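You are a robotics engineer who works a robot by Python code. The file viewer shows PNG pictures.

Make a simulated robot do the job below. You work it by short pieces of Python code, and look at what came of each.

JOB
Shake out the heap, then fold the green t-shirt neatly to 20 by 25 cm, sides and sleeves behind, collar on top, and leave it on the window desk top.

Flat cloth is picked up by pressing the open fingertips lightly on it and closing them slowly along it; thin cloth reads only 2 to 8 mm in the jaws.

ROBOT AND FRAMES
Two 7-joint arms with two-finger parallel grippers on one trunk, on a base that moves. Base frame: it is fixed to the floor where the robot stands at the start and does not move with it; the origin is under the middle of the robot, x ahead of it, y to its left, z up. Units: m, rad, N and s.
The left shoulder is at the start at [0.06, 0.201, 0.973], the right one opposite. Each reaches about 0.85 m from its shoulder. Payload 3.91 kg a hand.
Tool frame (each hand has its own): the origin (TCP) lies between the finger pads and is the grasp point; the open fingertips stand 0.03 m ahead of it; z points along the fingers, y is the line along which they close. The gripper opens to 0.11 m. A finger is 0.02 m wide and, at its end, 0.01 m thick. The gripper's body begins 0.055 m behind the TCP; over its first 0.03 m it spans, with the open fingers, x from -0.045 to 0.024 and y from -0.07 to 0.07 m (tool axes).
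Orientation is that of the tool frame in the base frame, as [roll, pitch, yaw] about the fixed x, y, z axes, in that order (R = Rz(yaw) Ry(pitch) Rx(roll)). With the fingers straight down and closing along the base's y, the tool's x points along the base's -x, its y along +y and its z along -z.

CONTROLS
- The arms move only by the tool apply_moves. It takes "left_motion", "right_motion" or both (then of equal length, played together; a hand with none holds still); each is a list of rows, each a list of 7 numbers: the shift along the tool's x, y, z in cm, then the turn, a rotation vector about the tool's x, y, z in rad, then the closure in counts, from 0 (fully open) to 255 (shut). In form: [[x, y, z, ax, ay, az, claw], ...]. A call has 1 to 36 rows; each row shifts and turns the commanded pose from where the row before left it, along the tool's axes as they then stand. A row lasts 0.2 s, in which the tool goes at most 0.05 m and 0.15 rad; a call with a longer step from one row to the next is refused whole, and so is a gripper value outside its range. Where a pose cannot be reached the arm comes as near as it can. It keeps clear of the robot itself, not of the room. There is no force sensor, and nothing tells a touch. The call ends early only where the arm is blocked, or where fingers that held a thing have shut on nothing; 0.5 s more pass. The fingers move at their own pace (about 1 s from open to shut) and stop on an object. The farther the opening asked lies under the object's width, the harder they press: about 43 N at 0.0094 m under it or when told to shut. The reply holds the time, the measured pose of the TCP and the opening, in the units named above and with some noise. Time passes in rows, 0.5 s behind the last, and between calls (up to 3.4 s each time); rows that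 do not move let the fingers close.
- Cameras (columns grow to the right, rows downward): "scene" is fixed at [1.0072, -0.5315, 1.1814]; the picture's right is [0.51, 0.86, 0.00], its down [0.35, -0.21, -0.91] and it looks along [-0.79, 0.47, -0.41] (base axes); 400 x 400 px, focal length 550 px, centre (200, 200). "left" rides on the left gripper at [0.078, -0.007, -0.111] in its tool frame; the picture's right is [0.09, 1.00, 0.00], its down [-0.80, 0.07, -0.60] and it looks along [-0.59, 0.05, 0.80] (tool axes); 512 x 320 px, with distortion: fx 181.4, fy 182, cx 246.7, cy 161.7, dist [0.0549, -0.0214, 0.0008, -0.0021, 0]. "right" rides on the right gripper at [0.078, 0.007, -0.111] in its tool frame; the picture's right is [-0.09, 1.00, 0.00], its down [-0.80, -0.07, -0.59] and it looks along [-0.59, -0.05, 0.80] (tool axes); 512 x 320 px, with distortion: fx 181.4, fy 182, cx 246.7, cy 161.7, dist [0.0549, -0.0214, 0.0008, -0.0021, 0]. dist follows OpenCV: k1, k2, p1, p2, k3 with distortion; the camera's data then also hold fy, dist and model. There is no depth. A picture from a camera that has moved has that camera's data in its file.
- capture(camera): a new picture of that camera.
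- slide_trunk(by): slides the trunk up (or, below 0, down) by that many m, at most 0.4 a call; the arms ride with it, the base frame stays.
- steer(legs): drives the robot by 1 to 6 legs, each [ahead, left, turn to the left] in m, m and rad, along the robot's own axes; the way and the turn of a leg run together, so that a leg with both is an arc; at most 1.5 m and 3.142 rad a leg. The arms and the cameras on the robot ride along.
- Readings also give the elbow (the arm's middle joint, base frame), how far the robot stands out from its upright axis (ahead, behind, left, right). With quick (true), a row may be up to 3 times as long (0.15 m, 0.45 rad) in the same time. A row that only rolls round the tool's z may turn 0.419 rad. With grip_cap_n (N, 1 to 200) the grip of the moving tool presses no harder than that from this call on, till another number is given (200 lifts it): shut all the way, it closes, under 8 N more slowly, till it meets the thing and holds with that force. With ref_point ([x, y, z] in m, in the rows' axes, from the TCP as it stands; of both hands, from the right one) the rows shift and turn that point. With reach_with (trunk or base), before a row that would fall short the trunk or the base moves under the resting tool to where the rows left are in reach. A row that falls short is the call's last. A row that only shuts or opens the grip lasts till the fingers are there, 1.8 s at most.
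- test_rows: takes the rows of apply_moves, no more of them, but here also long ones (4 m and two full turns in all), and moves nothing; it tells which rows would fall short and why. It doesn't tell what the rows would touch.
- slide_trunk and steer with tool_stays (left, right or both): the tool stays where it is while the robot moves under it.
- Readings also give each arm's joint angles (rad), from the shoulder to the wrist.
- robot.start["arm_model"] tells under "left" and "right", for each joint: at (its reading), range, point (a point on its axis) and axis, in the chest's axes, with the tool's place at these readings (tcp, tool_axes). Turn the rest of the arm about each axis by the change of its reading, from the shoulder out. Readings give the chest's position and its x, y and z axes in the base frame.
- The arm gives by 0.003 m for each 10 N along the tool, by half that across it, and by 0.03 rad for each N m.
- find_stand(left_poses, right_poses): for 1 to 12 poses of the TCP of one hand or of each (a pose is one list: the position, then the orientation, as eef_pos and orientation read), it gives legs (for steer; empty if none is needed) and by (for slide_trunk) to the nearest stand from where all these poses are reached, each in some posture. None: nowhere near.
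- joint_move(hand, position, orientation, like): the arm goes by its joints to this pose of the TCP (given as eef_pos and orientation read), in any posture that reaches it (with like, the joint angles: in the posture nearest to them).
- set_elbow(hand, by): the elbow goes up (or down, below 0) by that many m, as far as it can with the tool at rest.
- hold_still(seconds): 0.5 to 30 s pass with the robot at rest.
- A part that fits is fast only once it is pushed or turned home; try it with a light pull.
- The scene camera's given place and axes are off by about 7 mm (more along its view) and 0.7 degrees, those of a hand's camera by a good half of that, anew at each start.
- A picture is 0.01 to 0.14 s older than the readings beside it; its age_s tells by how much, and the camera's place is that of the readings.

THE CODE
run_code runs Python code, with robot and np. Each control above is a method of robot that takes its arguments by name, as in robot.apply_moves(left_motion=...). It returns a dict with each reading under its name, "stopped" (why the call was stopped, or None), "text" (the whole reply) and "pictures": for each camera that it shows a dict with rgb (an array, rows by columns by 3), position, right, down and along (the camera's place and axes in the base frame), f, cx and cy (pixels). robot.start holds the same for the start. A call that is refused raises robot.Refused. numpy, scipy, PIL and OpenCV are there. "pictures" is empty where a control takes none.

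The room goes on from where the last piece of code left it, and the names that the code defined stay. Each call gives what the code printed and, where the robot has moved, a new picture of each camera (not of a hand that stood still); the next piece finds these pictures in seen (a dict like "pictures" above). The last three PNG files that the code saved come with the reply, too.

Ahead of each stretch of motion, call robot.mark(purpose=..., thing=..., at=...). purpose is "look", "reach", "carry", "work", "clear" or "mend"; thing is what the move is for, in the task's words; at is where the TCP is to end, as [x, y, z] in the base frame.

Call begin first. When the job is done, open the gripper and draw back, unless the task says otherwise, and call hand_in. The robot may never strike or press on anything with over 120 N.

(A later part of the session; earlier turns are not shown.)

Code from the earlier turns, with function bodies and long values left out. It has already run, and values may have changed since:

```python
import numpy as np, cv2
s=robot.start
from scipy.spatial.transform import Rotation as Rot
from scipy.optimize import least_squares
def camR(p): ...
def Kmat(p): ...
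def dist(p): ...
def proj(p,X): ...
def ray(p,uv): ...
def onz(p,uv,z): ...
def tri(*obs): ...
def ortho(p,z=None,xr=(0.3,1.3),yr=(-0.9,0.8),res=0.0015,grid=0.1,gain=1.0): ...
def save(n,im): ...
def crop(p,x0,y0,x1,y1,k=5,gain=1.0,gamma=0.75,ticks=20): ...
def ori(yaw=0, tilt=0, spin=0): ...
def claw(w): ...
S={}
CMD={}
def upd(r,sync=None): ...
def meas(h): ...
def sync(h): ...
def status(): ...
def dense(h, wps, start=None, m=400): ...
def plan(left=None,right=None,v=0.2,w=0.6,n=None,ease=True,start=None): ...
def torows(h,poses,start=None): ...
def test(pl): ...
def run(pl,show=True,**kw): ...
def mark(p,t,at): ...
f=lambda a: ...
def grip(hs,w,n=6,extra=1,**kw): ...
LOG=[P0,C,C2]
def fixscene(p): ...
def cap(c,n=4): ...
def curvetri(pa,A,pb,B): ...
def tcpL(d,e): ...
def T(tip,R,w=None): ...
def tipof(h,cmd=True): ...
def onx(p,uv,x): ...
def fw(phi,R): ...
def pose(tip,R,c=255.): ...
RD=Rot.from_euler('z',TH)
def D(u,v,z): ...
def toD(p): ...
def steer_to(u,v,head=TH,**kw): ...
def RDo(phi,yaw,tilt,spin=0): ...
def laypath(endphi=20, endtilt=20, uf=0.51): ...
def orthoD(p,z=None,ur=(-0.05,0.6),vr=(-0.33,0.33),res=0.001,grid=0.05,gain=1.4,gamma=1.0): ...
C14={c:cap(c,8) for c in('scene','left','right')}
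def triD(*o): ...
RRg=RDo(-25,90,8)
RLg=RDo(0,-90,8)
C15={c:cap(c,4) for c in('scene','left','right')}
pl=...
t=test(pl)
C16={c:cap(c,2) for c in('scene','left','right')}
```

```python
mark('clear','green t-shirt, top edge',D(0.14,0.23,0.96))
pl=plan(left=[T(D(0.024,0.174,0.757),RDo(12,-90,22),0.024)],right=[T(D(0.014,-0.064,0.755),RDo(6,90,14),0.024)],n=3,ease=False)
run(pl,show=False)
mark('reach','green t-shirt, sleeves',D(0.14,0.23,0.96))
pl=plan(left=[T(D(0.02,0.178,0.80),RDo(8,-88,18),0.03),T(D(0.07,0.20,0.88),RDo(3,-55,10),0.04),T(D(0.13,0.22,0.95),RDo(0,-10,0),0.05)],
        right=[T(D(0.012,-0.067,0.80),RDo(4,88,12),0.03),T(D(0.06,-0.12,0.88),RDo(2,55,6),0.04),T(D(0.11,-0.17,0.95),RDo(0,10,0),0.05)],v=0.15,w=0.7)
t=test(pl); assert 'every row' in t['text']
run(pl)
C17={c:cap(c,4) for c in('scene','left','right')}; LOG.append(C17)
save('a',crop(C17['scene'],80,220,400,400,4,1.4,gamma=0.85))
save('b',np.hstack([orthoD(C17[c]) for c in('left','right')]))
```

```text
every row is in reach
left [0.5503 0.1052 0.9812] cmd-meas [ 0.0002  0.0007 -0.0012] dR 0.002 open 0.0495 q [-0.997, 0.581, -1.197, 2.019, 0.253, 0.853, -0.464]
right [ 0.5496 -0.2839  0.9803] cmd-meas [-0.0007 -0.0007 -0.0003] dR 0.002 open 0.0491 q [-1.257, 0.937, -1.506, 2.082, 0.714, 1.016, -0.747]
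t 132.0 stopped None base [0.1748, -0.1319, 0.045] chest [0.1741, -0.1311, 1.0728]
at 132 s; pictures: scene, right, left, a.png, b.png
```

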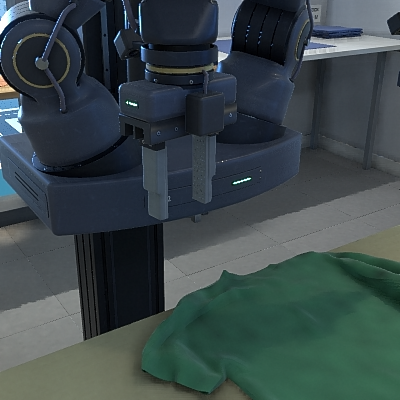

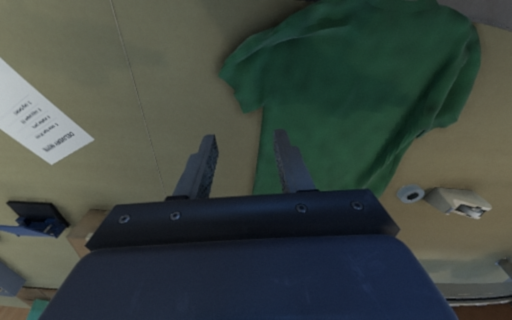

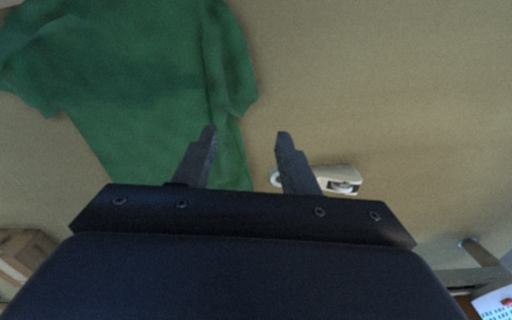

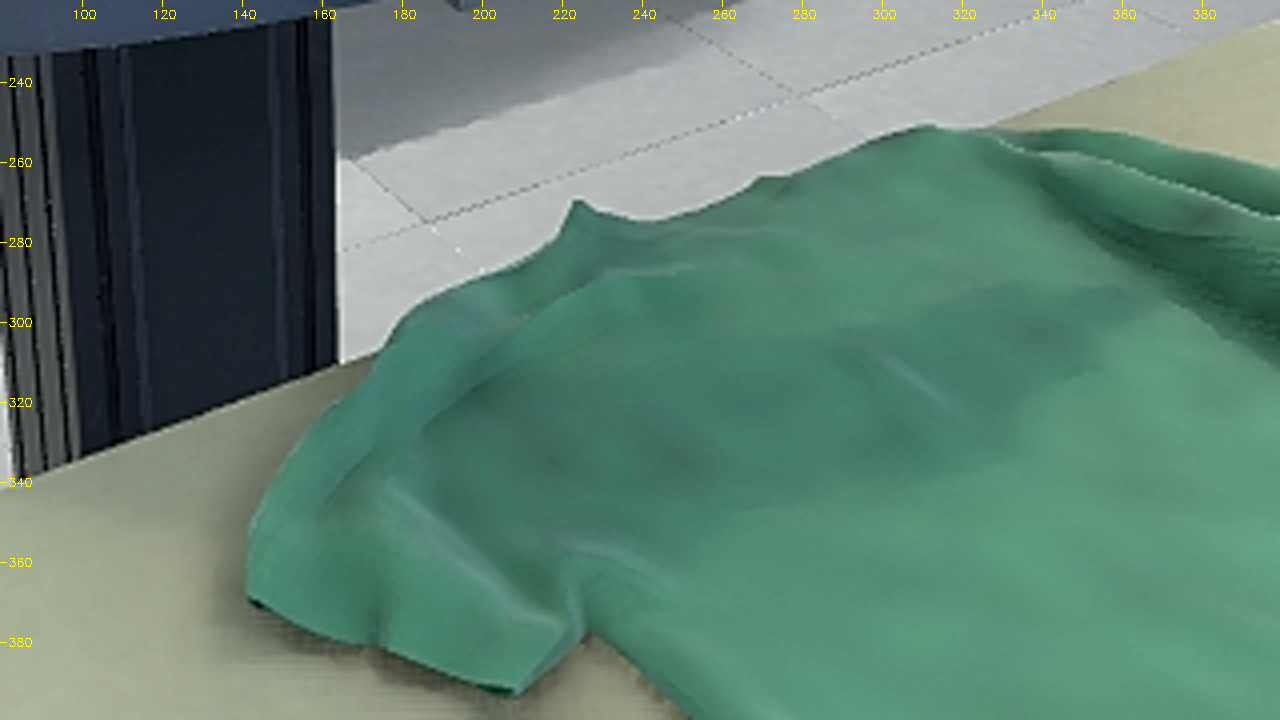

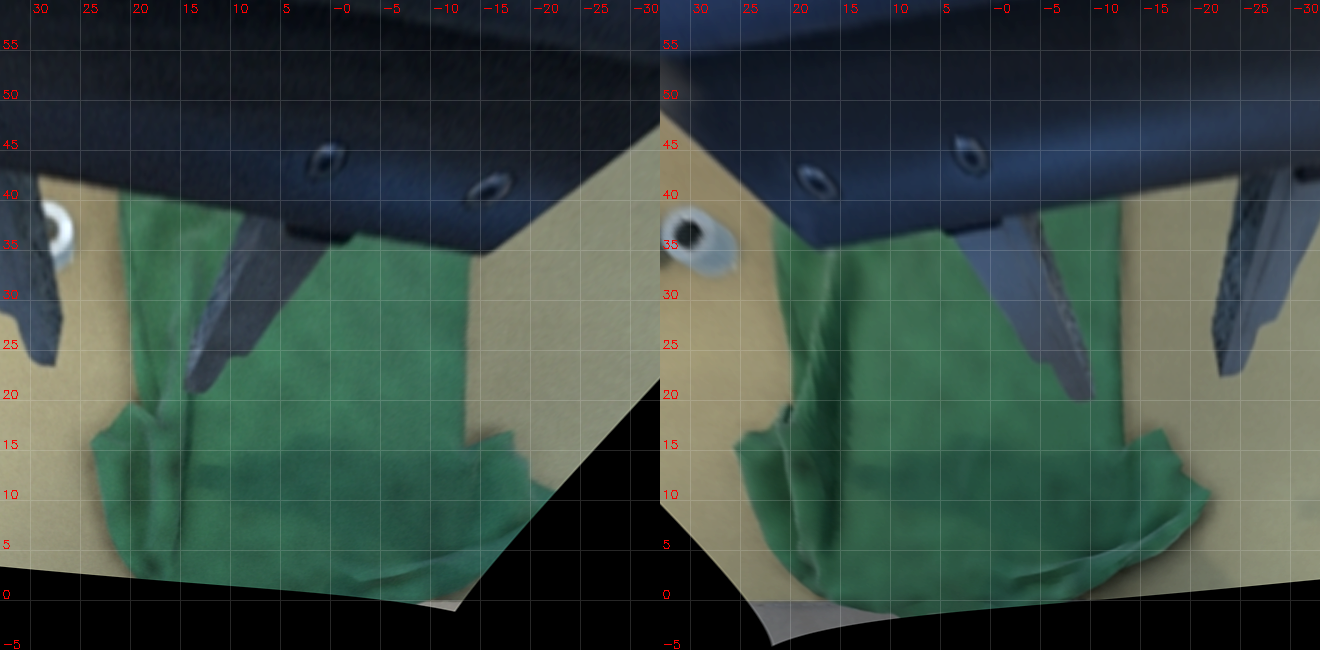

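```python
sc,L,Rr=C17['scene'],C17['left'],C17['right']
save('a',crop(L,180,0,300,140,8,2.0,gamma=1.0,ticks=10))
print('R top corner',triD((sc,(141.5,369)),(Rr,(219,74))))
print('R underarm end',triD((sc,(208,393)),(Rr,(243,113))),'armpit',triD((sc,(226,378)),(Rr,(262,108))))
print('L top corner',triD((L,(258,97)),(Rr,(457,121))))
print('R neck',toD(onz(sc,(223.5,269.5),0.755)),toD(onz(sc,(223.5,269.5),0.745)),'L neck',toD(onz(sc,(270,263.5),0.745)))
def P6(tip,R): p,R,_=T(tip,R); return [*map(float,p),*map(float,R.as_euler('xyz'))]
def rl(roll,R): return Rot.from_euler('x',roll,degrees=True)*R   # roll>0: fingers point toward +v
def RS(roll=0,tilt=0,yaw=0): return RD*rl(roll,ori(yaw,tilt))
print(RS(20).apply([0,0,1]))
r=robot.find_stand(left_poses=[P6(D(0.147,0.225,0.747),RS()),P6(D(0.105,0.28,0.76),RS(0,0,20)),P6(D(0.105,0.13,0.89),RS()),P6(D(0.105,0.005,0.755),RS(20))],
                   right_poses=[P6(D(0.43,0.2,0.742),RS(0,25)),P6(D(0.43,0.14,0.79),RS(10,25)),P6(D(0.43,0.09,0.755),RS(30,25))])
print(r['text'])
```

```text
R top corner (array([ 0.1027, -0.2181,  0.7546]), [array([ 1.3, -0.1]), array([-0.8, -0.5])])
R underarm end (array([ 0.1696, -0.1722,  0.7479]), [array([ 0.8, -0.2]), array([-0.4, -0.3])]) armpit (array([ 0.1573, -0.1372,  0.7435]), [array([ 2. , -0.6]), array([-1.1, -0.7])])
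L top corner (array([0.151 , 0.2373, 0.7612]), [array([-0.1, -2.1]), array([-0.9,  1.8])])
R neck [-0.0263 -0.0125  0.755 ] [-0.04   -0.0025  0.745 ] L neck [-0.0147  0.0696  0.745 ]
[-0.0161  0.3416 -0.9397]
legs: [[0.075, 0.0, 0.0]]
by: 0.0
at 132 s; pictures: scene, a.png
```

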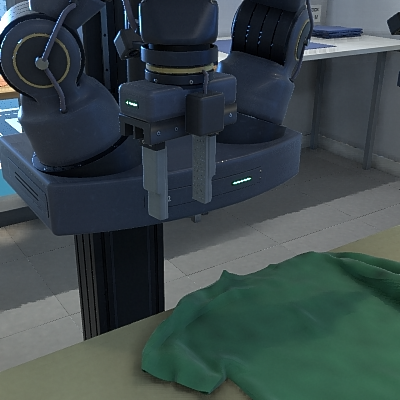

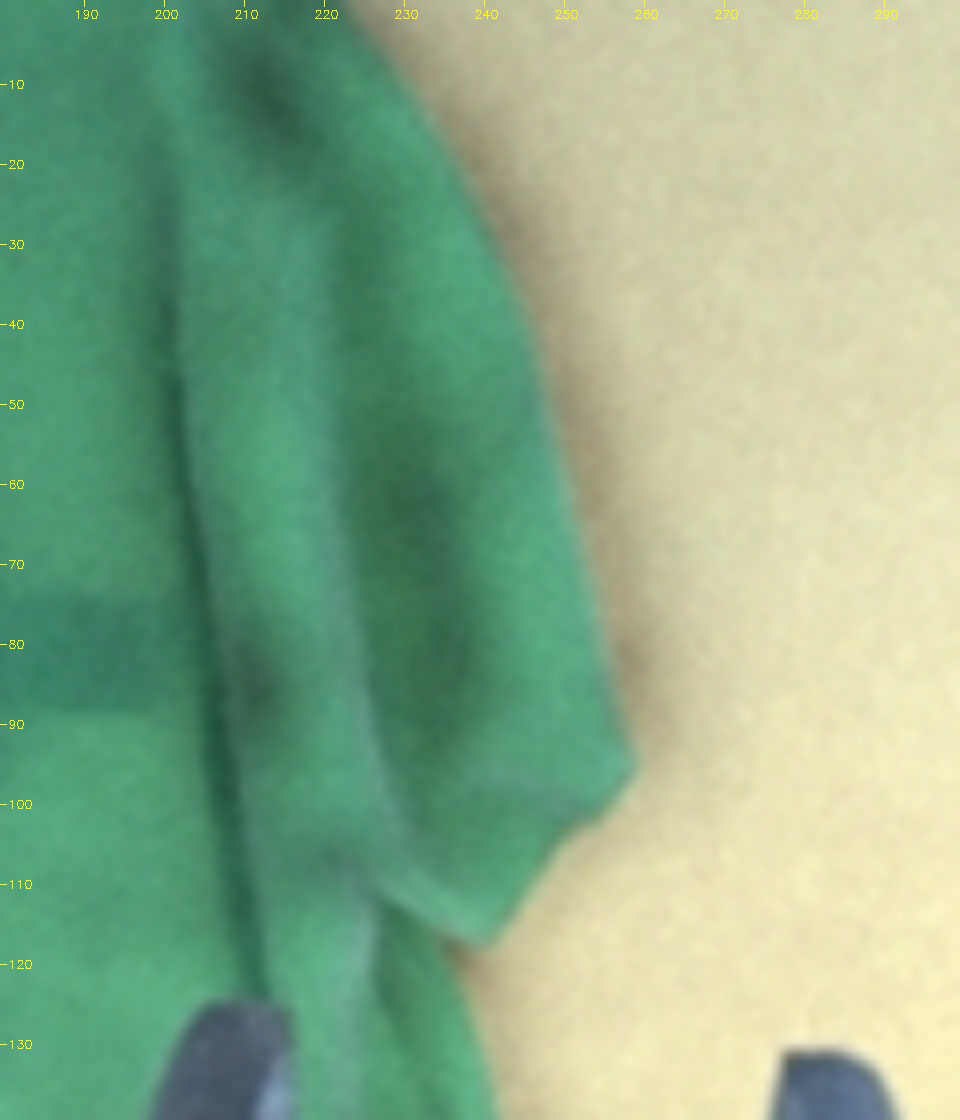

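```python
mark('reach','green t-shirt, left sleeve and left hem corner',D(0.14,0.225,0.83))
steer_to(-0.195,0.055,tool_stays='left')
print(S['left_elbow'],S['right_elbow'],S['stands out'])
pl=plan(left=[T(D(0.135,0.222,0.89),RS(0,0,-5),0.045),T(D(0.14,0.224,0.82),RS(0,0,0),0.045)],
        right=[T(D(0.32,0.03,0.92),RS(0,15,5),0.045),T(D(0.415,0.195,0.82),RS(0,27,0),0.04)],v=0.2)
t=test(pl)
```

```text
left [0.5502 0.1061 0.9807] cmd-meas [0. 0. 0.] dR 0.0 open 0.0495 q [-1.326, 0.538, -1.286, 2.215, 0.232, 0.801, -0.267]
right [ 0.6084 -0.2244  0.9801] cmd-meas [0. 0. 0.] dR 0.0 open 0.0491 q [-1.257, 0.937, -1.506, 2.084, 0.714, 1.014, -0.749]
t 134.2 stopped None base [0.2339, -0.0758, 0.045] chest [0.2327, -0.0725, 1.0728]
[0.326, 0.075, 1.403] [0.376, -0.093, 1.35] [0.42, 0.29, 0.29, 0.29]
left hand would fall short: row 11 (row 11: the arm would meet the other arm; short by 0.007 m and 0.0 rad; another posture of the arm reaches the last pose; with reach_with the robot looks for a place from which the rows are in reach)
at 134 s; pictures: scene, right
```

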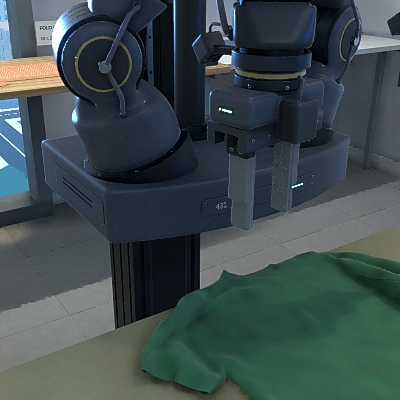

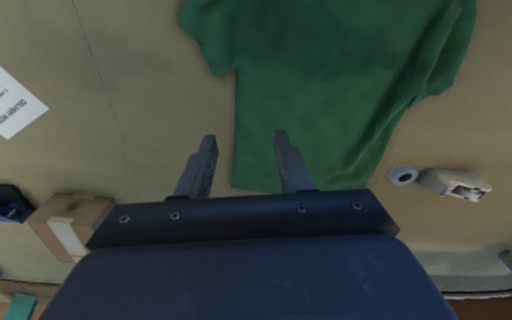

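```python
AM=s['arm_model']
def fk(h,q,chest=None):
    m=AM[h]; Rm=np.eye(3); t=np.zeros(3); pts=[]
    for i in range(7):
        p=np.array(m['point'][i]); a=np.array(m['axis'][i]); a=a/np.linalg.norm(a)
        pts.append(Rm@p+t)
        Ri=Rot.from_rotvec(a*(q[i]-m['at'][i])).as_matrix()
        t=Rm@(p-Ri@p)+t; Rm=Rm@Ri
    tcp=Rm@np.array(m['tcp'])+t; Rt=Rm@np.array(m['tool_axes']).T
    cp,cR=chest or (np.array(S['chest position']),np.array(S['chest axes']).T)
    return np.array([cR@p+cp for p in pts]),cR@tcp+cp,Rot.from_matrix(cR@Rt)
for h in('left','right'):
    P,p,R=fk(h,S[h+'_joint angles']); print(p-meas(h)[0],(R.inv()*meas(h)[1]).magnitude(),P[3],S[h+'_elbow'])
def ik(h,p,R,q0,q3=None,chest=None):
    rg=np.array(AM[h]['range'])
    def f(q):
        P,pp,RR=fk(h,q,chest)
        return np.r_[(pp-p)*10,(R.inv()*RR).as_rotvec()*3,0.002*(q-q0),[] if q3 is None else [0.3*(q[2]-q3)]]
    o=least_squares(f,np.clip(q0,rg[:,0]+.03,rg[:,1]-.03),bounds=(rg[:,0]+.02,rg[:,1]-.02))
    P,pp,RR=fk(h,o.x,chest); return o.x,np.linalg.norm(pp-p),P
def segd(a,b,c,d):
    t=np.linspace(0,1,25)[:,None]; A=a+(b-a)*t; B=c+(d-c)*t
    return np.linalg.norm(A[:,None]-B[None],axis=2).min()
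def clear(Pl,pl_,Pr,pr_):
    Ls=[(Pl[1],Pl[3]),(Pl[3],Pl[5]),(Pl[5],pl_)];Rs=[(Pr[1],Pr[3]),(Pr[3],Pr[5]),(Pr[5],pr_)]
    return round(min(segd(*a,*b) for a in Ls for b in Rs),3)
for nm,(lt,rt) in dict(start=(T(D(0.14,0.224,0.747),RS()),T(D(0.43,0.195,0.742),RS(0,27))),mid=(T(D(0.105,0.13,0.89),RS()),T(D(0.43,0.14,0.79),RS(10,27))),end=(T(D(0.105,0.005,0.755),RS(10)),T(D(0.43,0.09,0.755),RS(25,27)))).items():
    for q3r in(-0.5,0,0.5,1.0):
        ql,el,Pl=ik('left',lt[0],lt[1],np.array([0,0.6,0,2,0,0.5,0.]),0.3)
        qr,er,Pr=ik('right',rt[0],rt[1],np.array([0,1,0,1,0,0.8,0.]),q3r)
        print(nm,q3r,ql.round(2),round(el,4),toD(Pl[3]).round(2),'|',qr.round(2),round(er,4),toD(Pr[3]).round(2),clear(Pl,lt[0],Pr,rt[0]))
```

```text
[-0.0014  0.0004  0.0006] 0.002374181804611015 [0.326  0.0766 1.4031] [0.326, 0.075, 1.403]
[-0.0014  0.0003  0.0009] 0.00281310325540232 [ 0.3764 -0.0911  1.3499] [0.376, -0.093, 1.35]
start -0.5 [ 0.26  0.92  0.3   2.21 -1.56  0.59  1.46] 0.0 [0.12 0.4  1.24] | [-0.76  1.6  -0.5   0.91 -0.14  0.53  0.84] 0.0 [0.11 0.08 1.14] 0.131
start 0 [ 0.26  0.92  0.3   2.21 -1.56  0.59  1.46] 0.0 [0.12 0.4  1.24] | [-0.54  1.54 -0.    0.91 -0.95  0.66  1.22] 0.0 [0.15 0.02 1.14] 0.158
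start 0.5 [ 0.26  0.92  0.3   2.21 -1.56  0.59  1.46] 0.0 [0.12 0.4  1.24] | [-0.32  1.6   0.5   0.91 -1.52  0.89  1.34] 0.0 [ 0.18 -0.04  1.1 ] 0.173
start 1.0 [ 0.26  0.92  0.3   2.21 -1.56  0.59  1.46] 0.0 [0.12 0.4  1.24] | [-0.14  1.76  1.    0.91 -2.    1.14  1.28] 0.0 [ 0.19 -0.08  1.03] 0.178
mid -0.5 [-0.26  0.53  0.3   2.25 -0.73  0.71  1.18] 0.0 [0.03 0.32 1.36] | [-0.7   1.35 -0.5   1.25  0.26  0.29  0.38] 0.0 [0.11 0.03 1.22] 0.107
mid 0 [-0.26  0.53  0.3   2.25 -0.73  0.71  1.18] 0.0 [0.03 0.32 1.36] | [-0.42  1.28 -0.    1.25 -0.97  0.41  1.25] 0.0 [ 0.16 -0.05  1.21] 0.169
mid 0.5 [-0.26  0.53  0.3   2.25 -0.73  0.71  1.18] 0.0 [0.03 0.32 1.36] | [-0.13  1.35  0.5   1.25 -1.54  0.7   1.43] 0.0 [ 0.19 -0.13  1.16] 0.202
mid 1.0 [-0.26  0.53  0.3   2.25 -0.73  0.71  1.18] 0.0 [0.03 0.32 1.36] | [ 0.1   1.56  1.    1.25 -1.95  1.04  1.35] 0.0 [ 0.2  -0.17  1.06] 0.21
end -0.5 [-0.54  1.22  0.3   1.85 -1.05  0.81  1.7 ] 0.0 [0.14 0.15 1.24] | [-0.52  1.34 -0.5   1.39  1.71  0.33 -1.11] 0.0 [ 0.15 -0.02  1.2 ] 0.102
end 0 [-0.54  1.22  0.3   1.85 -1.05  0.81  1.7 ] 0.0 [0.14 0.15 1.24] | [-0.2   1.26 -0.    1.39 -0.66  0.02  0.87] 0.0 [ 0.18 -0.12  1.19] 0.154
end 0.5 [-0.54  1.22  0.3   1.85 -1.05  0.81  1.7 ] 0.0 [0.14 0.15 1.24] | [ 0.12  1.34  0.5   1.39 -1.73  0.36  1.56] 0.0 [ 0.19 -0.21  1.13] 0.173
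end 1.0 [-0.54  1.22  0.3   1.85 -1.05  0.81  1.7 ] 0.0 [0.14 0.15 1.24] | [ 0.39  1.58  1.    1.39 -1.99  0.73  1.35] 0.0 [ 0.18 -0.26  1.03] 0.172
at 134 s; pictures: none, as the robot has not moved
```

```python
def jmove(h,tip,R,q3,seed):
    p,R,_=T(tip,R); q,e,P=ik(h,p,R,np.array(seed,float),q3); print(h,'like',q.round(2),e)
    r=robot.joint_move(hand=h,position=[float(a) for a in p],orientation=[float(a) for a in R.as_euler('xyz')],like=[float(a) for a in q])
    upd(r); CMD[h]=[p,R,CMD[h][2]]; status(); print(toD(S['left_elbow']),toD(S['right_elbow'])); return r
jmove('left',D(0.135,0.224,0.84),RS(),0.0,[0,0.6,0,2,0,0.5,0.])
mark('reach','green t-shirt, left hem corner',D(0.40,0.195,0.86))
jmove('right',D(0.41,0.19,0.84),RS(0,27),0.5,[0,1,0,1,0,0.8,0.])
C18={c:cap(c,4) for c in('scene','left','right')}; LOG.append(C18)
save('a',crop(C18['left'],130,20,370,200,5,1.7,gamma=1.0,ticks=20))
save('b',crop(C18['right'],130,0,370,200,5,1.5,gamma=1.0,ticks=20))
save('c',np.hstack([orthoD(C18['left'],z=0.755,ur=(0.0,0.3),vr=(0.08,0.32),res=0.0004,grid=0.02,gain=1.7),orthoD(C18['right'],ur=(0.25,0.55),vr=(0.08,0.32),res=0.0004,grid=0.02,gain=1.5)]))
```

```text
left like [-0.13  0.56 -0.    2.27 -0.8   0.49  0.87] 4.179266028230541e-07
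left [0.5553 0.1102 0.8703] cmd-meas [-0.     -0.0001 -0.0003] dR 0.003 open 0.0495 q [-0.131, 0.55, -0.009, 2.278, -0.798, 0.489, 0.86]
right [ 0.6084 -0.2247  0.98  ] cmd-meas [0.     0.0003 0.0001] dR 0.0 open 0.0491 q [-1.257, 0.937, -1.506, 2.084, 0.714, 1.016, -0.749]
t 136.9 stopped None base [0.2338, -0.0759, 0.045] chest [0.2327, -0.0728, 1.0727]
[0.0368 0.3346 1.351 ] [-0.0537  0.0296  1.35  ]
right like [-0.35  1.35  0.5   1.11 -1.41  0.97  1.35] 3.55858123323993e-07
left [0.5554 0.1107 0.8702] cmd-meas [-0.0001 -0.0006 -0.0002] dR 0.003 open 0.0495 q [-0.133, 0.55, -0.012, 2.279, -0.798, 0.485, 0.86]
right [0.8183 0.0889 0.8658] cmd-meas [-0.0003 -0.0004  0.0009] dR 0.003 open 0.0491 q [-0.337, 1.36, 0.536, 1.115, -1.447, 0.99, 1.361]
t 140.8 stopped None base [0.2338, -0.0759, 0.045] chest [0.2334, -0.0724, 1.0729]
[0.0368 0.3346 1.352 ] [ 0.1751 -0.0663  1.177 ]
Traceback (most recent call last):
  File "code53", line 12, in <module>
    save('c',np.hstack([orthoD(C18['left'],z=0.755,ur=(0.0,0.3),vr=(0.08,0.32),res=0.0004,grid=0.02,gain=1.7),orthoD(C18['right'],ur=(0.25,0.55),vr=(0.08,0.32),res=0.0004,grid=0.02,gain=1.5)]))
             ~~~~~~~~~^^^^^^^^^^^^^^^^^^^^^^^^^^^^^^^^^^^^^^^^^^^^^^^^^^^^^^^^^^^^^^^^^^^^^^^^^^^^^^^^^^^^^^^^^^^^^^^^^^^^^^^^^^^^^^^^^^^^^^^^^^^^^^^^^^^^^^^^^^^^^^^^^^^^^^^^^^^^^^^^^^^^^^^^^^
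ValueError: all the input array dimensions except for the concatenation axis must match exactly, but along dimension 0, the array at index 0 has size 750 and the array at index 1 has size 751
at 141 s; pictures: scene, right, left, a.png, b.png
```

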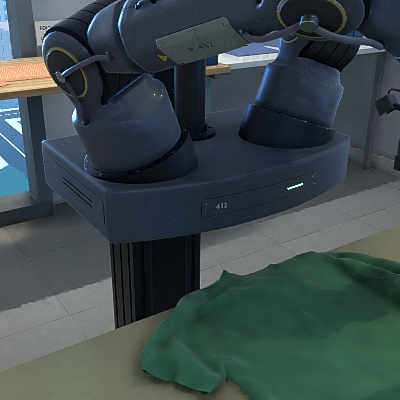

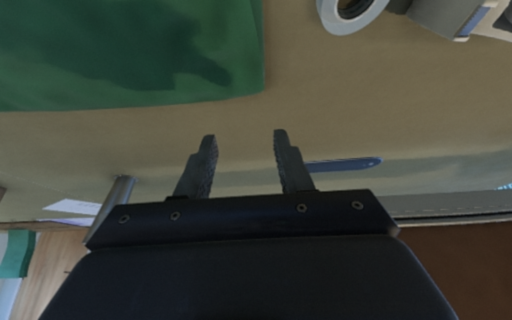

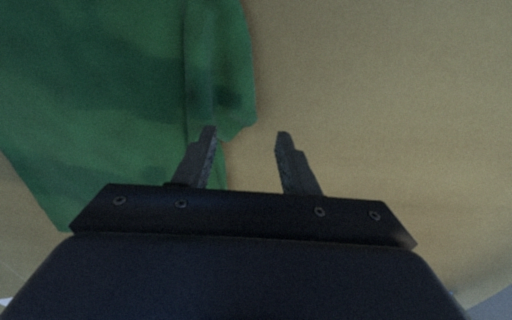

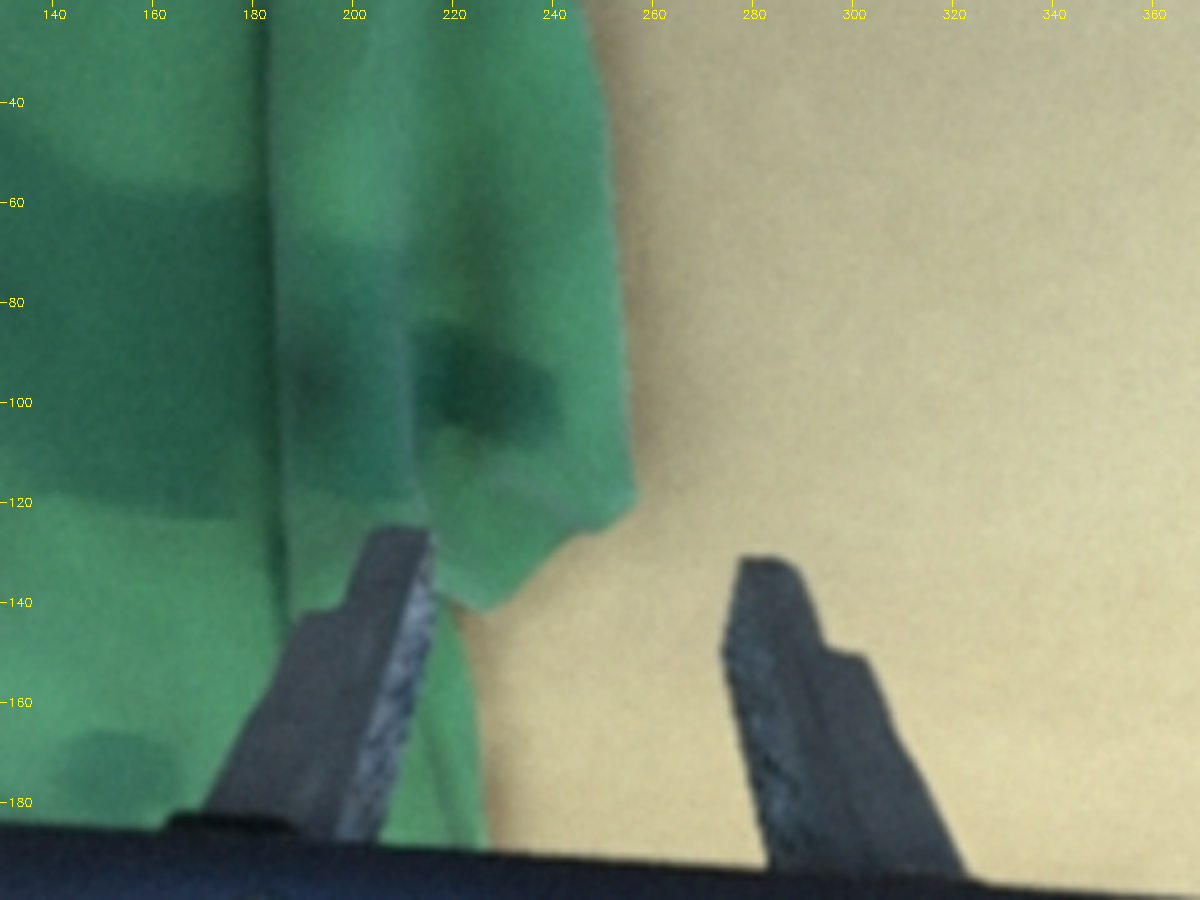

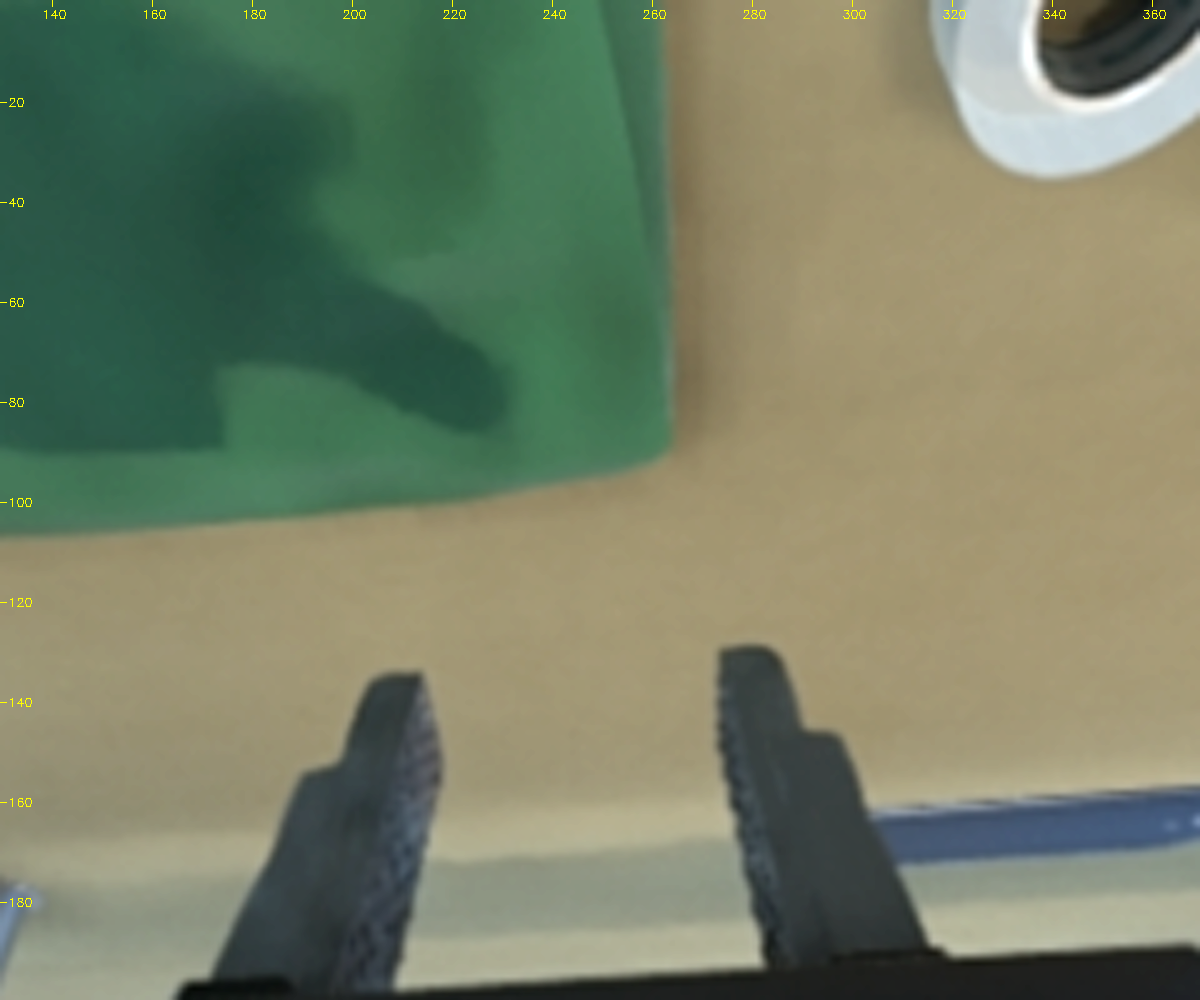

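```python
def hs(*ims):
    h=min(i.shape[0] for i in ims); return np.hstack([i[:h] for i in ims])
save('c',hs(orthoD(C18['left'],z=0.755,ur=(0.0,0.3),vr=(0.08,0.32),res=0.0004,grid=0.02,gain=1.7),orthoD(C18['right'],ur=(0.25,0.55),vr=(0.08,0.32),res=0.0004,grid=0.02,gain=1.5)))
print(triD((C18['left'],(256.5,119)),(C17['left'],(259,96))))
for z in(0.742,0.75): print(toD(onz(C18['right'],(263.5,90),z)),toD(onz(C18['right'],(263.5,50),z)),toD(onz(C18['right'],(150,106),z)))
print(triD((C18['right'],(263.5,90)),(C14['left'],(356,80))))
```

```text
(array([0.1596, 0.2401, 0.7395]), [array([-0.1,  0. ]), array([ 0.1, -0. ])])
[0.4497 0.2137 0.742 ] [0.3982 0.2133 0.742 ] [0.4609 0.0569 0.742 ]
[0.4424 0.2129 0.75  ] [0.393  0.2126 0.75  ] [0.4531 0.0628 0.75  ]
(array([0.4441, 0.2109, 0.7512]), [array([-1.6,  2. ]), array([-0.6, -1.2])])
at 141 s; pictures: c.png
```

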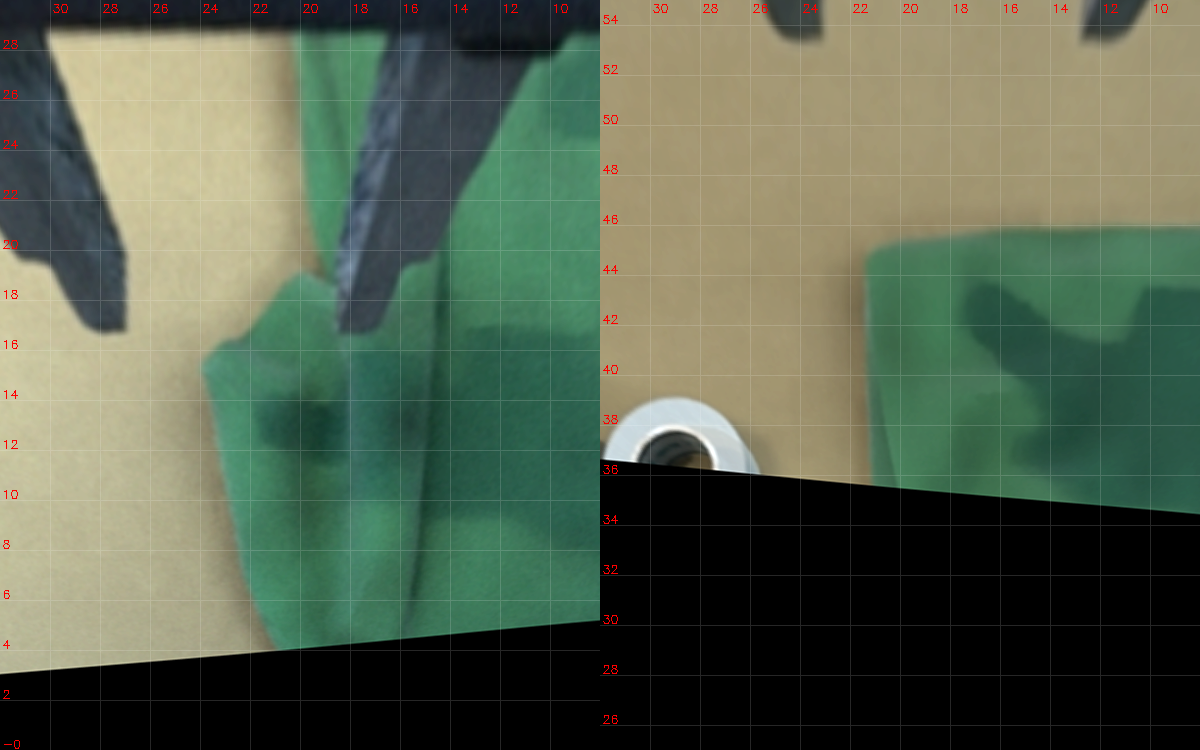

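```python
mark('reach','green t-shirt, left sleeve and left hem corner',D(0.145,0.226,0.773))
RLs=RS(0,0,0); RRs=RS(0,27)
pl=plan(left=[T(D(0.143,0.227,0.78),RLs,0.04),T(D(0.143,0.227,0.744),RLs,0.04)],right=[T(D(0.426,0.202,0.78),RRs,0.036),T(D(0.428,0.202,0.745),RRs,0.036)],v=0.07)
t=test(pl); assert 'every row' in t['text']
run(pl)
C19={c:cap(c,2) for c in('left','right')}
save('a',crop(C19['left'],150,60,350,200,5,1.7,gamma=1.0,ticks=20))
save('b',crop(C19['right'],150,60,350,200,5,1.7,gamma=1.0,ticks=20))
print(toD(tipof('left',0)),toD(tipof('right',0)))
```

```text
every row is in reach
left [0.5632 0.1132 0.775 ] cmd-meas [-0.0001  0.0003 -0.001 ] dR 0.002 open 0.0402 q [-0.269, 0.918, -0.304, 2.201, -0.997, 0.133, 1.07]
right [0.8358 0.1011 0.7735] cmd-meas [-0.0004  0.0002 -0.0018] dR 0.002 open 0.0371 q [-0.344, 1.588, 0.482, 0.904, -1.494, 0.89, 1.34]
t 143.2 stopped None base [0.2338, -0.0759, 0.045] chest [0.2331, -0.0727, 1.0728]
[0.143  0.2268 0.745 ] [0.4284 0.2018 0.7468]
at 143 s; pictures: scene, right, left, a.png, b.png
```

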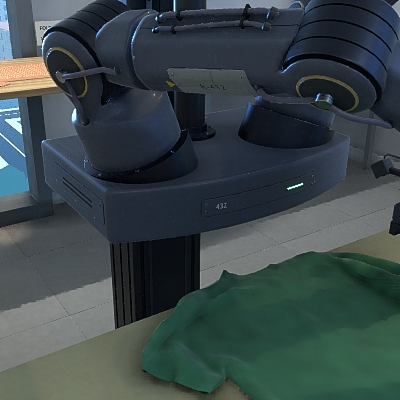

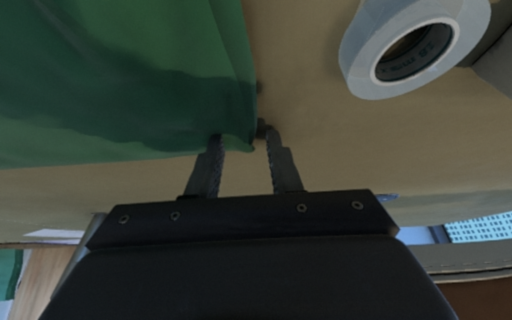

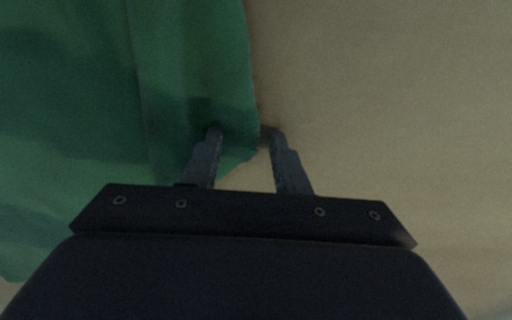

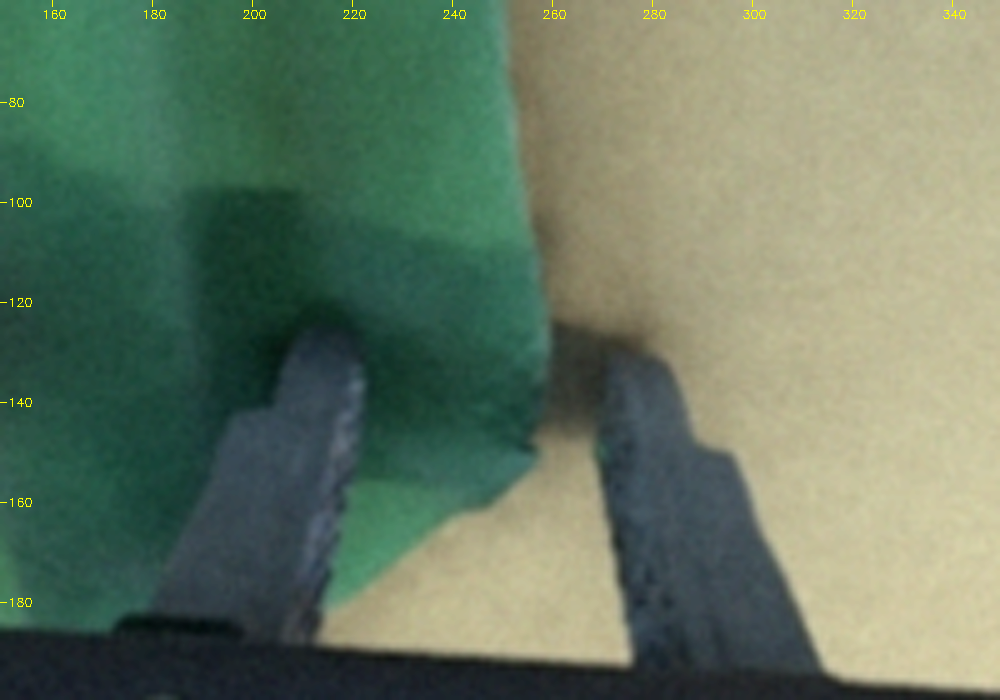

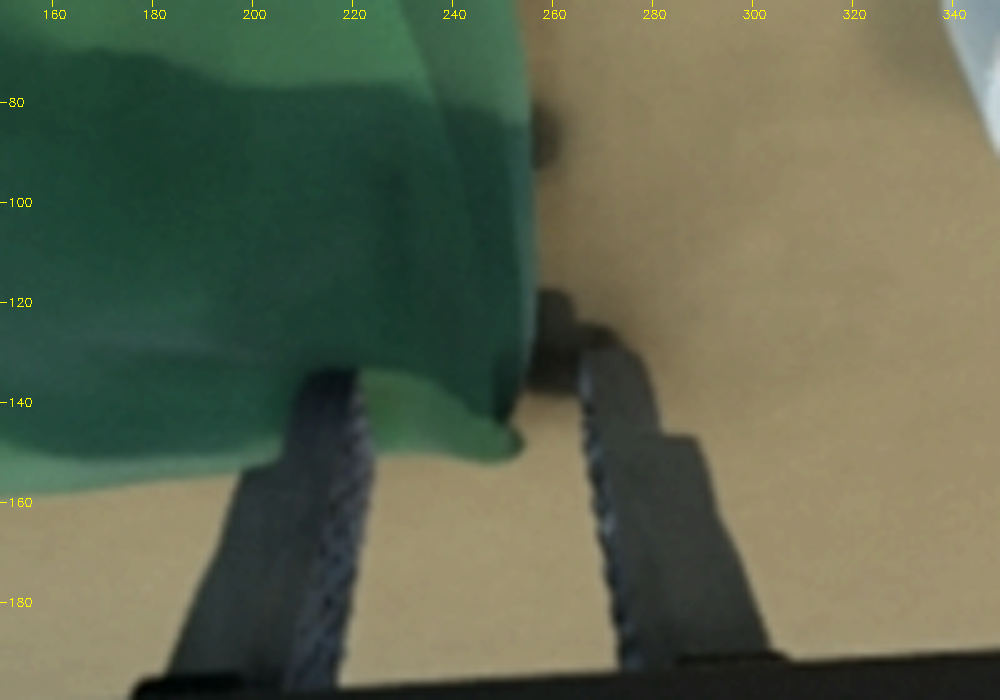

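```python
pl=plan(left=[T(D(0.143,0.214,0.744),RLs,0.0)],right=[T(D(0.428,0.188,0.745),RRs,0.0)],n=8,ease=False)
for h in pl: pl[h].append(pl[h][-1])
run(pl)
C19={c:cap(c,2) for c in('left','right')}
save('a',crop(C19['left'],150,60,350,200,5,1.9,gamma=0.9,ticks=20))
save('b',crop(C19['right'],150,60,350,200,5,1.9,gamma=0.9,ticks=20))
```

```text
left [0.5639 0.1003 0.7749] cmd-meas [-0.0001  0.0002 -0.0009] dR 0.003 open 0.0031 q [-0.298, 0.932, -0.288, 2.192, -0.974, 0.145, 1.089]
right [0.8362 0.0893 0.7734] cmd-meas [-0.0001 -0.002  -0.0017] dR 0.004 open 0.0027 q [-0.321, 1.562, 0.468, 0.956, -1.504, 0.873, 1.361]
t 145.1 stopped None base [0.2338, -0.0759, 0.045] chest [0.2333, -0.0727, 1.0726]
at 145 s; pictures: scene, right, left, a.png, b.png
```

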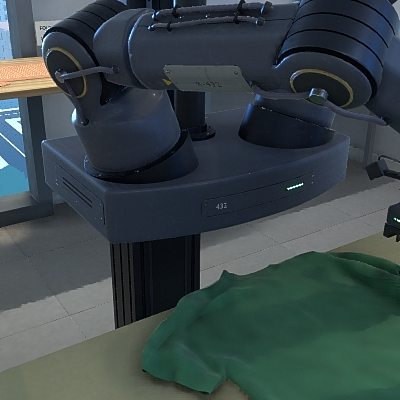

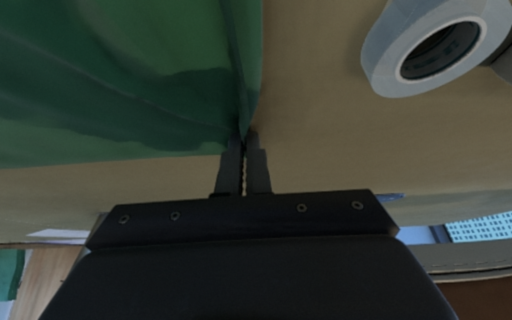

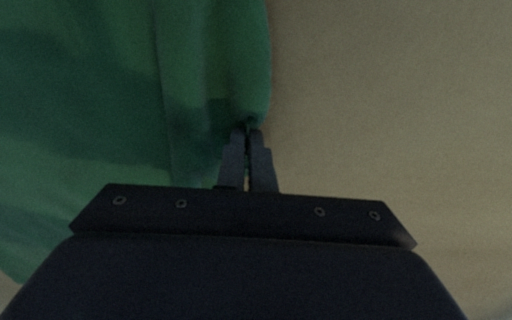

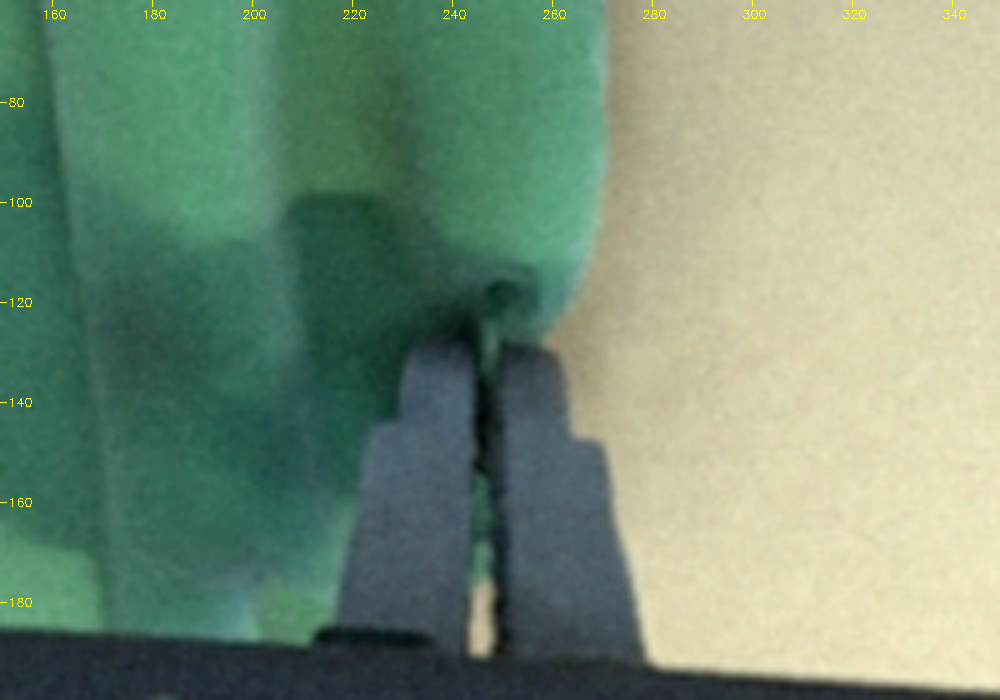

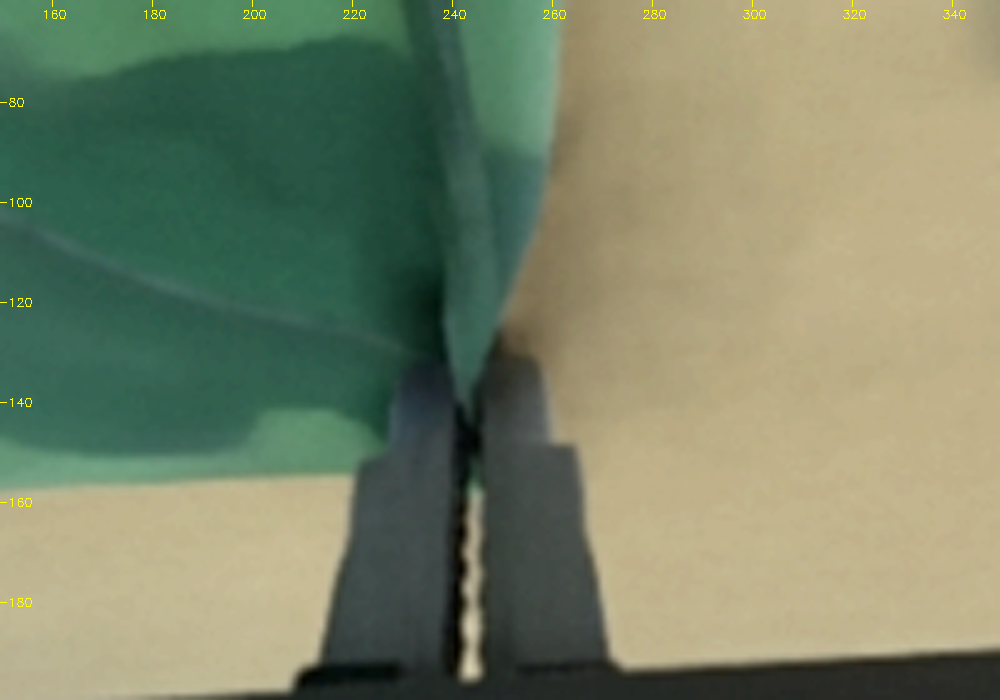

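```python
mark('work','green t-shirt, draw the left sleeve out flat',D(0.116,0.275,0.79))
pl=plan(left=[T(D(0.135,0.235,0.775),RS(0,0,10)),T(D(0.116,0.275,0.765),RS(-8,0,25))],right=[T(D(0.428,0.188,0.75),RRs),T(D(0.428,0.19,0.752),RRs)],v=0.06,w=0.4)
t=test(pl); assert 'every row' in t['text']
run(pl)
C20={c:cap(c,3) for c in('scene','left','right')}
save('a',crop(C20['scene'],80,220,400,400,4,1.4,gamma=0.85))
save('b',orthoD(C20['left'],gain=1.7))
```

```text
every row is in reach
left [0.5343 0.1645 0.7952] cmd-meas [-0.0006 -0.0002 -0.0005] dR 0.001 open 0.0031 q [0.117, 0.717, -0.176, 2.297, -0.831, 0.122, 1.011]
right [0.8363 0.0893 0.7784] cmd-meas [-0.0003  0.      0.0003] dR 0.002 open 0.0027 q [-0.323, 1.552, 0.469, 0.96, -1.496, 0.881, 1.354]
t 147.8 stopped None base [0.2338, -0.0759, 0.045] chest [0.2335, -0.0723, 1.0726]
at 148 s; pictures: scene, right, left, a.png, b.png
```

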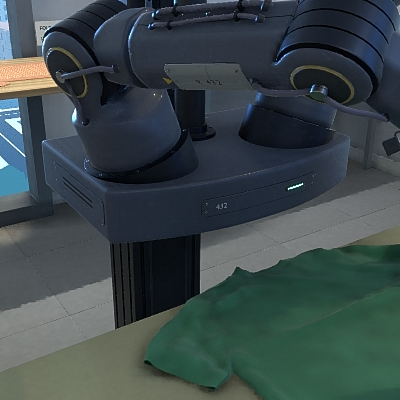

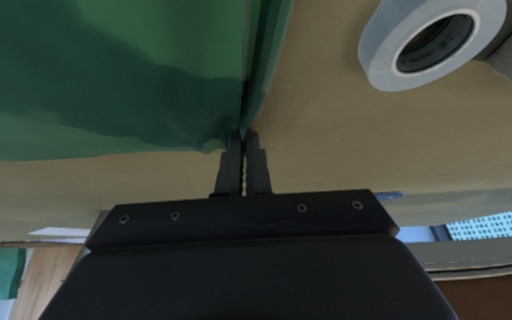

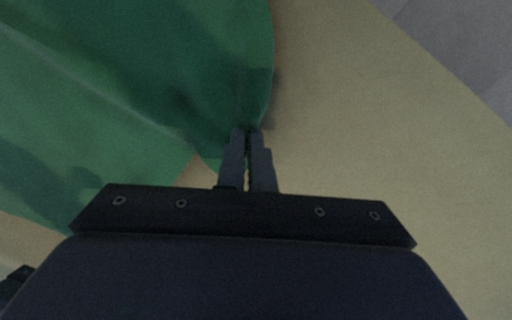

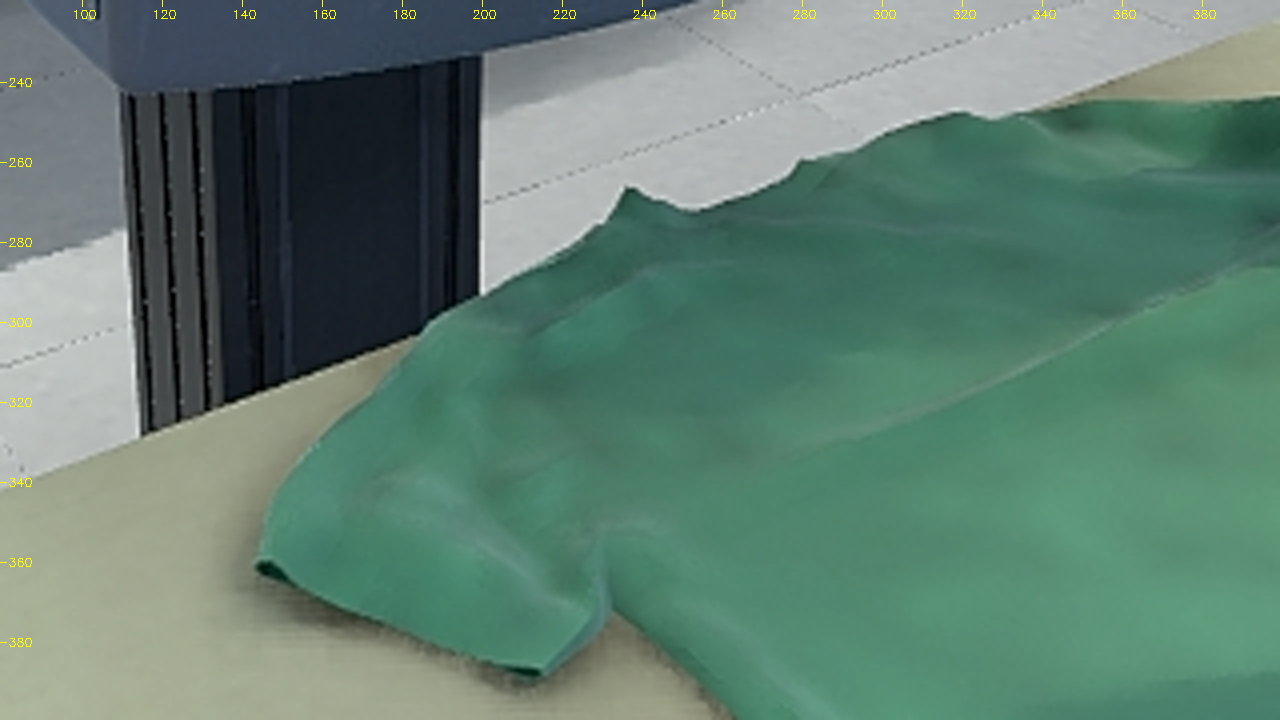

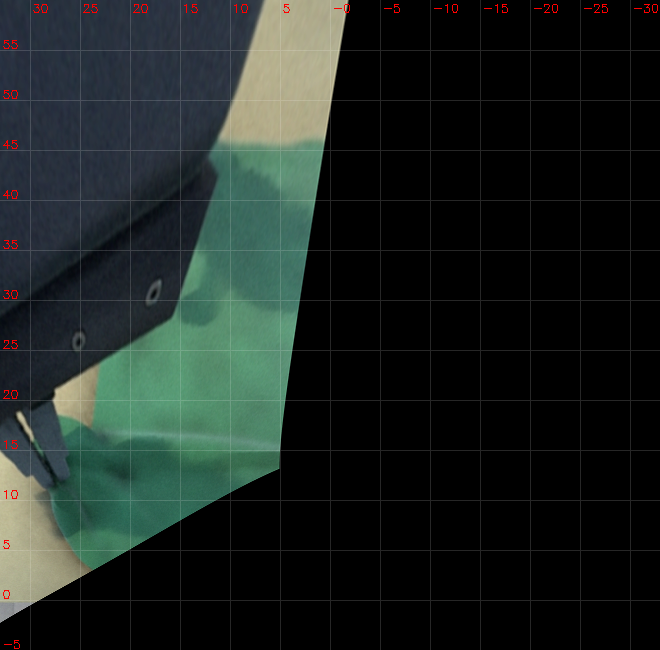

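```python
sc=C20['scene']
print('R armpit',toD(onz(sc,(232,371),0.7435)),'was',toD(onz(C17['scene'],(226,378),0.7435)))
print('R top',toD(onz(sc,(143,360),0.755)),'R neck',toD(onz(sc,(236,266),0.762)),toD(onz(sc,(236,266),0.755)),'L neck',toD(onz(sc,(280,259.5),0.74)),toD(onz(sc,(280,259.5),0.73)))
print('L armpit',[toD(onz(C20['left'],(198,152),z)) for z in(0.745,0.76)])
def arc(p0,p1,h,n=6):
    p0=np.array(p0);p1=np.array(p1); out=[]
    for a in np.linspace(0,np.pi,n+1)[1:]:
        q=p0+(p1-p0)*(1-np.cos(a))/2; q[2]+=h*np.sin(a); out.append((q,a/np.pi))
    return out
la=arc(toD(tipof('left')),[0.106,0.045,0.76],0.085); ra=arc(toD(tipof('right')),[0.426,0.10,0.757],0.032)
pl=plan(left=[T(D(*q),RS(-8+22*f,0,25-35*f)) for q,f in la],right=[T(D(*q),RS(28*f,27)) for q,f in ra],v=0.1,w=0.5)
t=test(pl)
```

```text
R armpit [ 0.1512 -0.1271  0.7435] was [ 0.1569 -0.1398  0.7435]
R top [ 0.0896 -0.2109  0.755 ] R neck [-0.0148  0.0022  0.762 ] [-0.0243  0.0096  0.755 ] L neck [-0.0222  0.0972  0.74  ] [-0.0353  0.1094  0.73  ]
L armpit [array([0.1699, 0.2417, 0.745 ]), array([0.1589, 0.2429, 0.76  ])]
every row is in reach
at 149 s; pictures: scene
```

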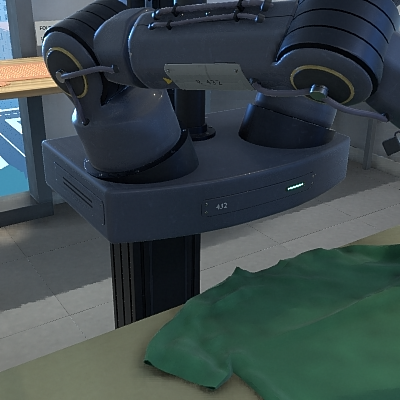

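```python
mark('work','fold the left side and sleeve of the green t-shirt onto its back',pl['left'][-1][0])
run(pl)
C21={c:cap(c,3) for c in('scene','left','right')}
save('a',crop(C21['scene'],80,220,400,400,4,1.4,gamma=0.85))
save('b',hs(orthoD(C21['left'],z=0.75,gain=1.7),orthoD(C21['right'],z=0.75,gain=1.7)))
```

```text
left [ 0.5355 -0.0767  0.7898] cmd-meas [-0.0004 -0.0006 -0.0007] dR 0.004 open 0.0031 q [-0.693, 1.141, 0.059, 1.93, -0.833, 0.677, 1.367]
right [ 0.8386 -0.013   0.7808] cmd-meas [ 0.0002 -0.0002 -0.0002] dR 0.001 open 0.0027 q [0.122, 1.333, 0.503, 1.412, -1.796, 0.321, 1.648]
t 153.5 stopped None base [0.2338, -0.0759, 0.045] chest [0.2336, -0.0738, 1.0727]
at 154 s; pictures: scene, right, left, a.png, b.png
```

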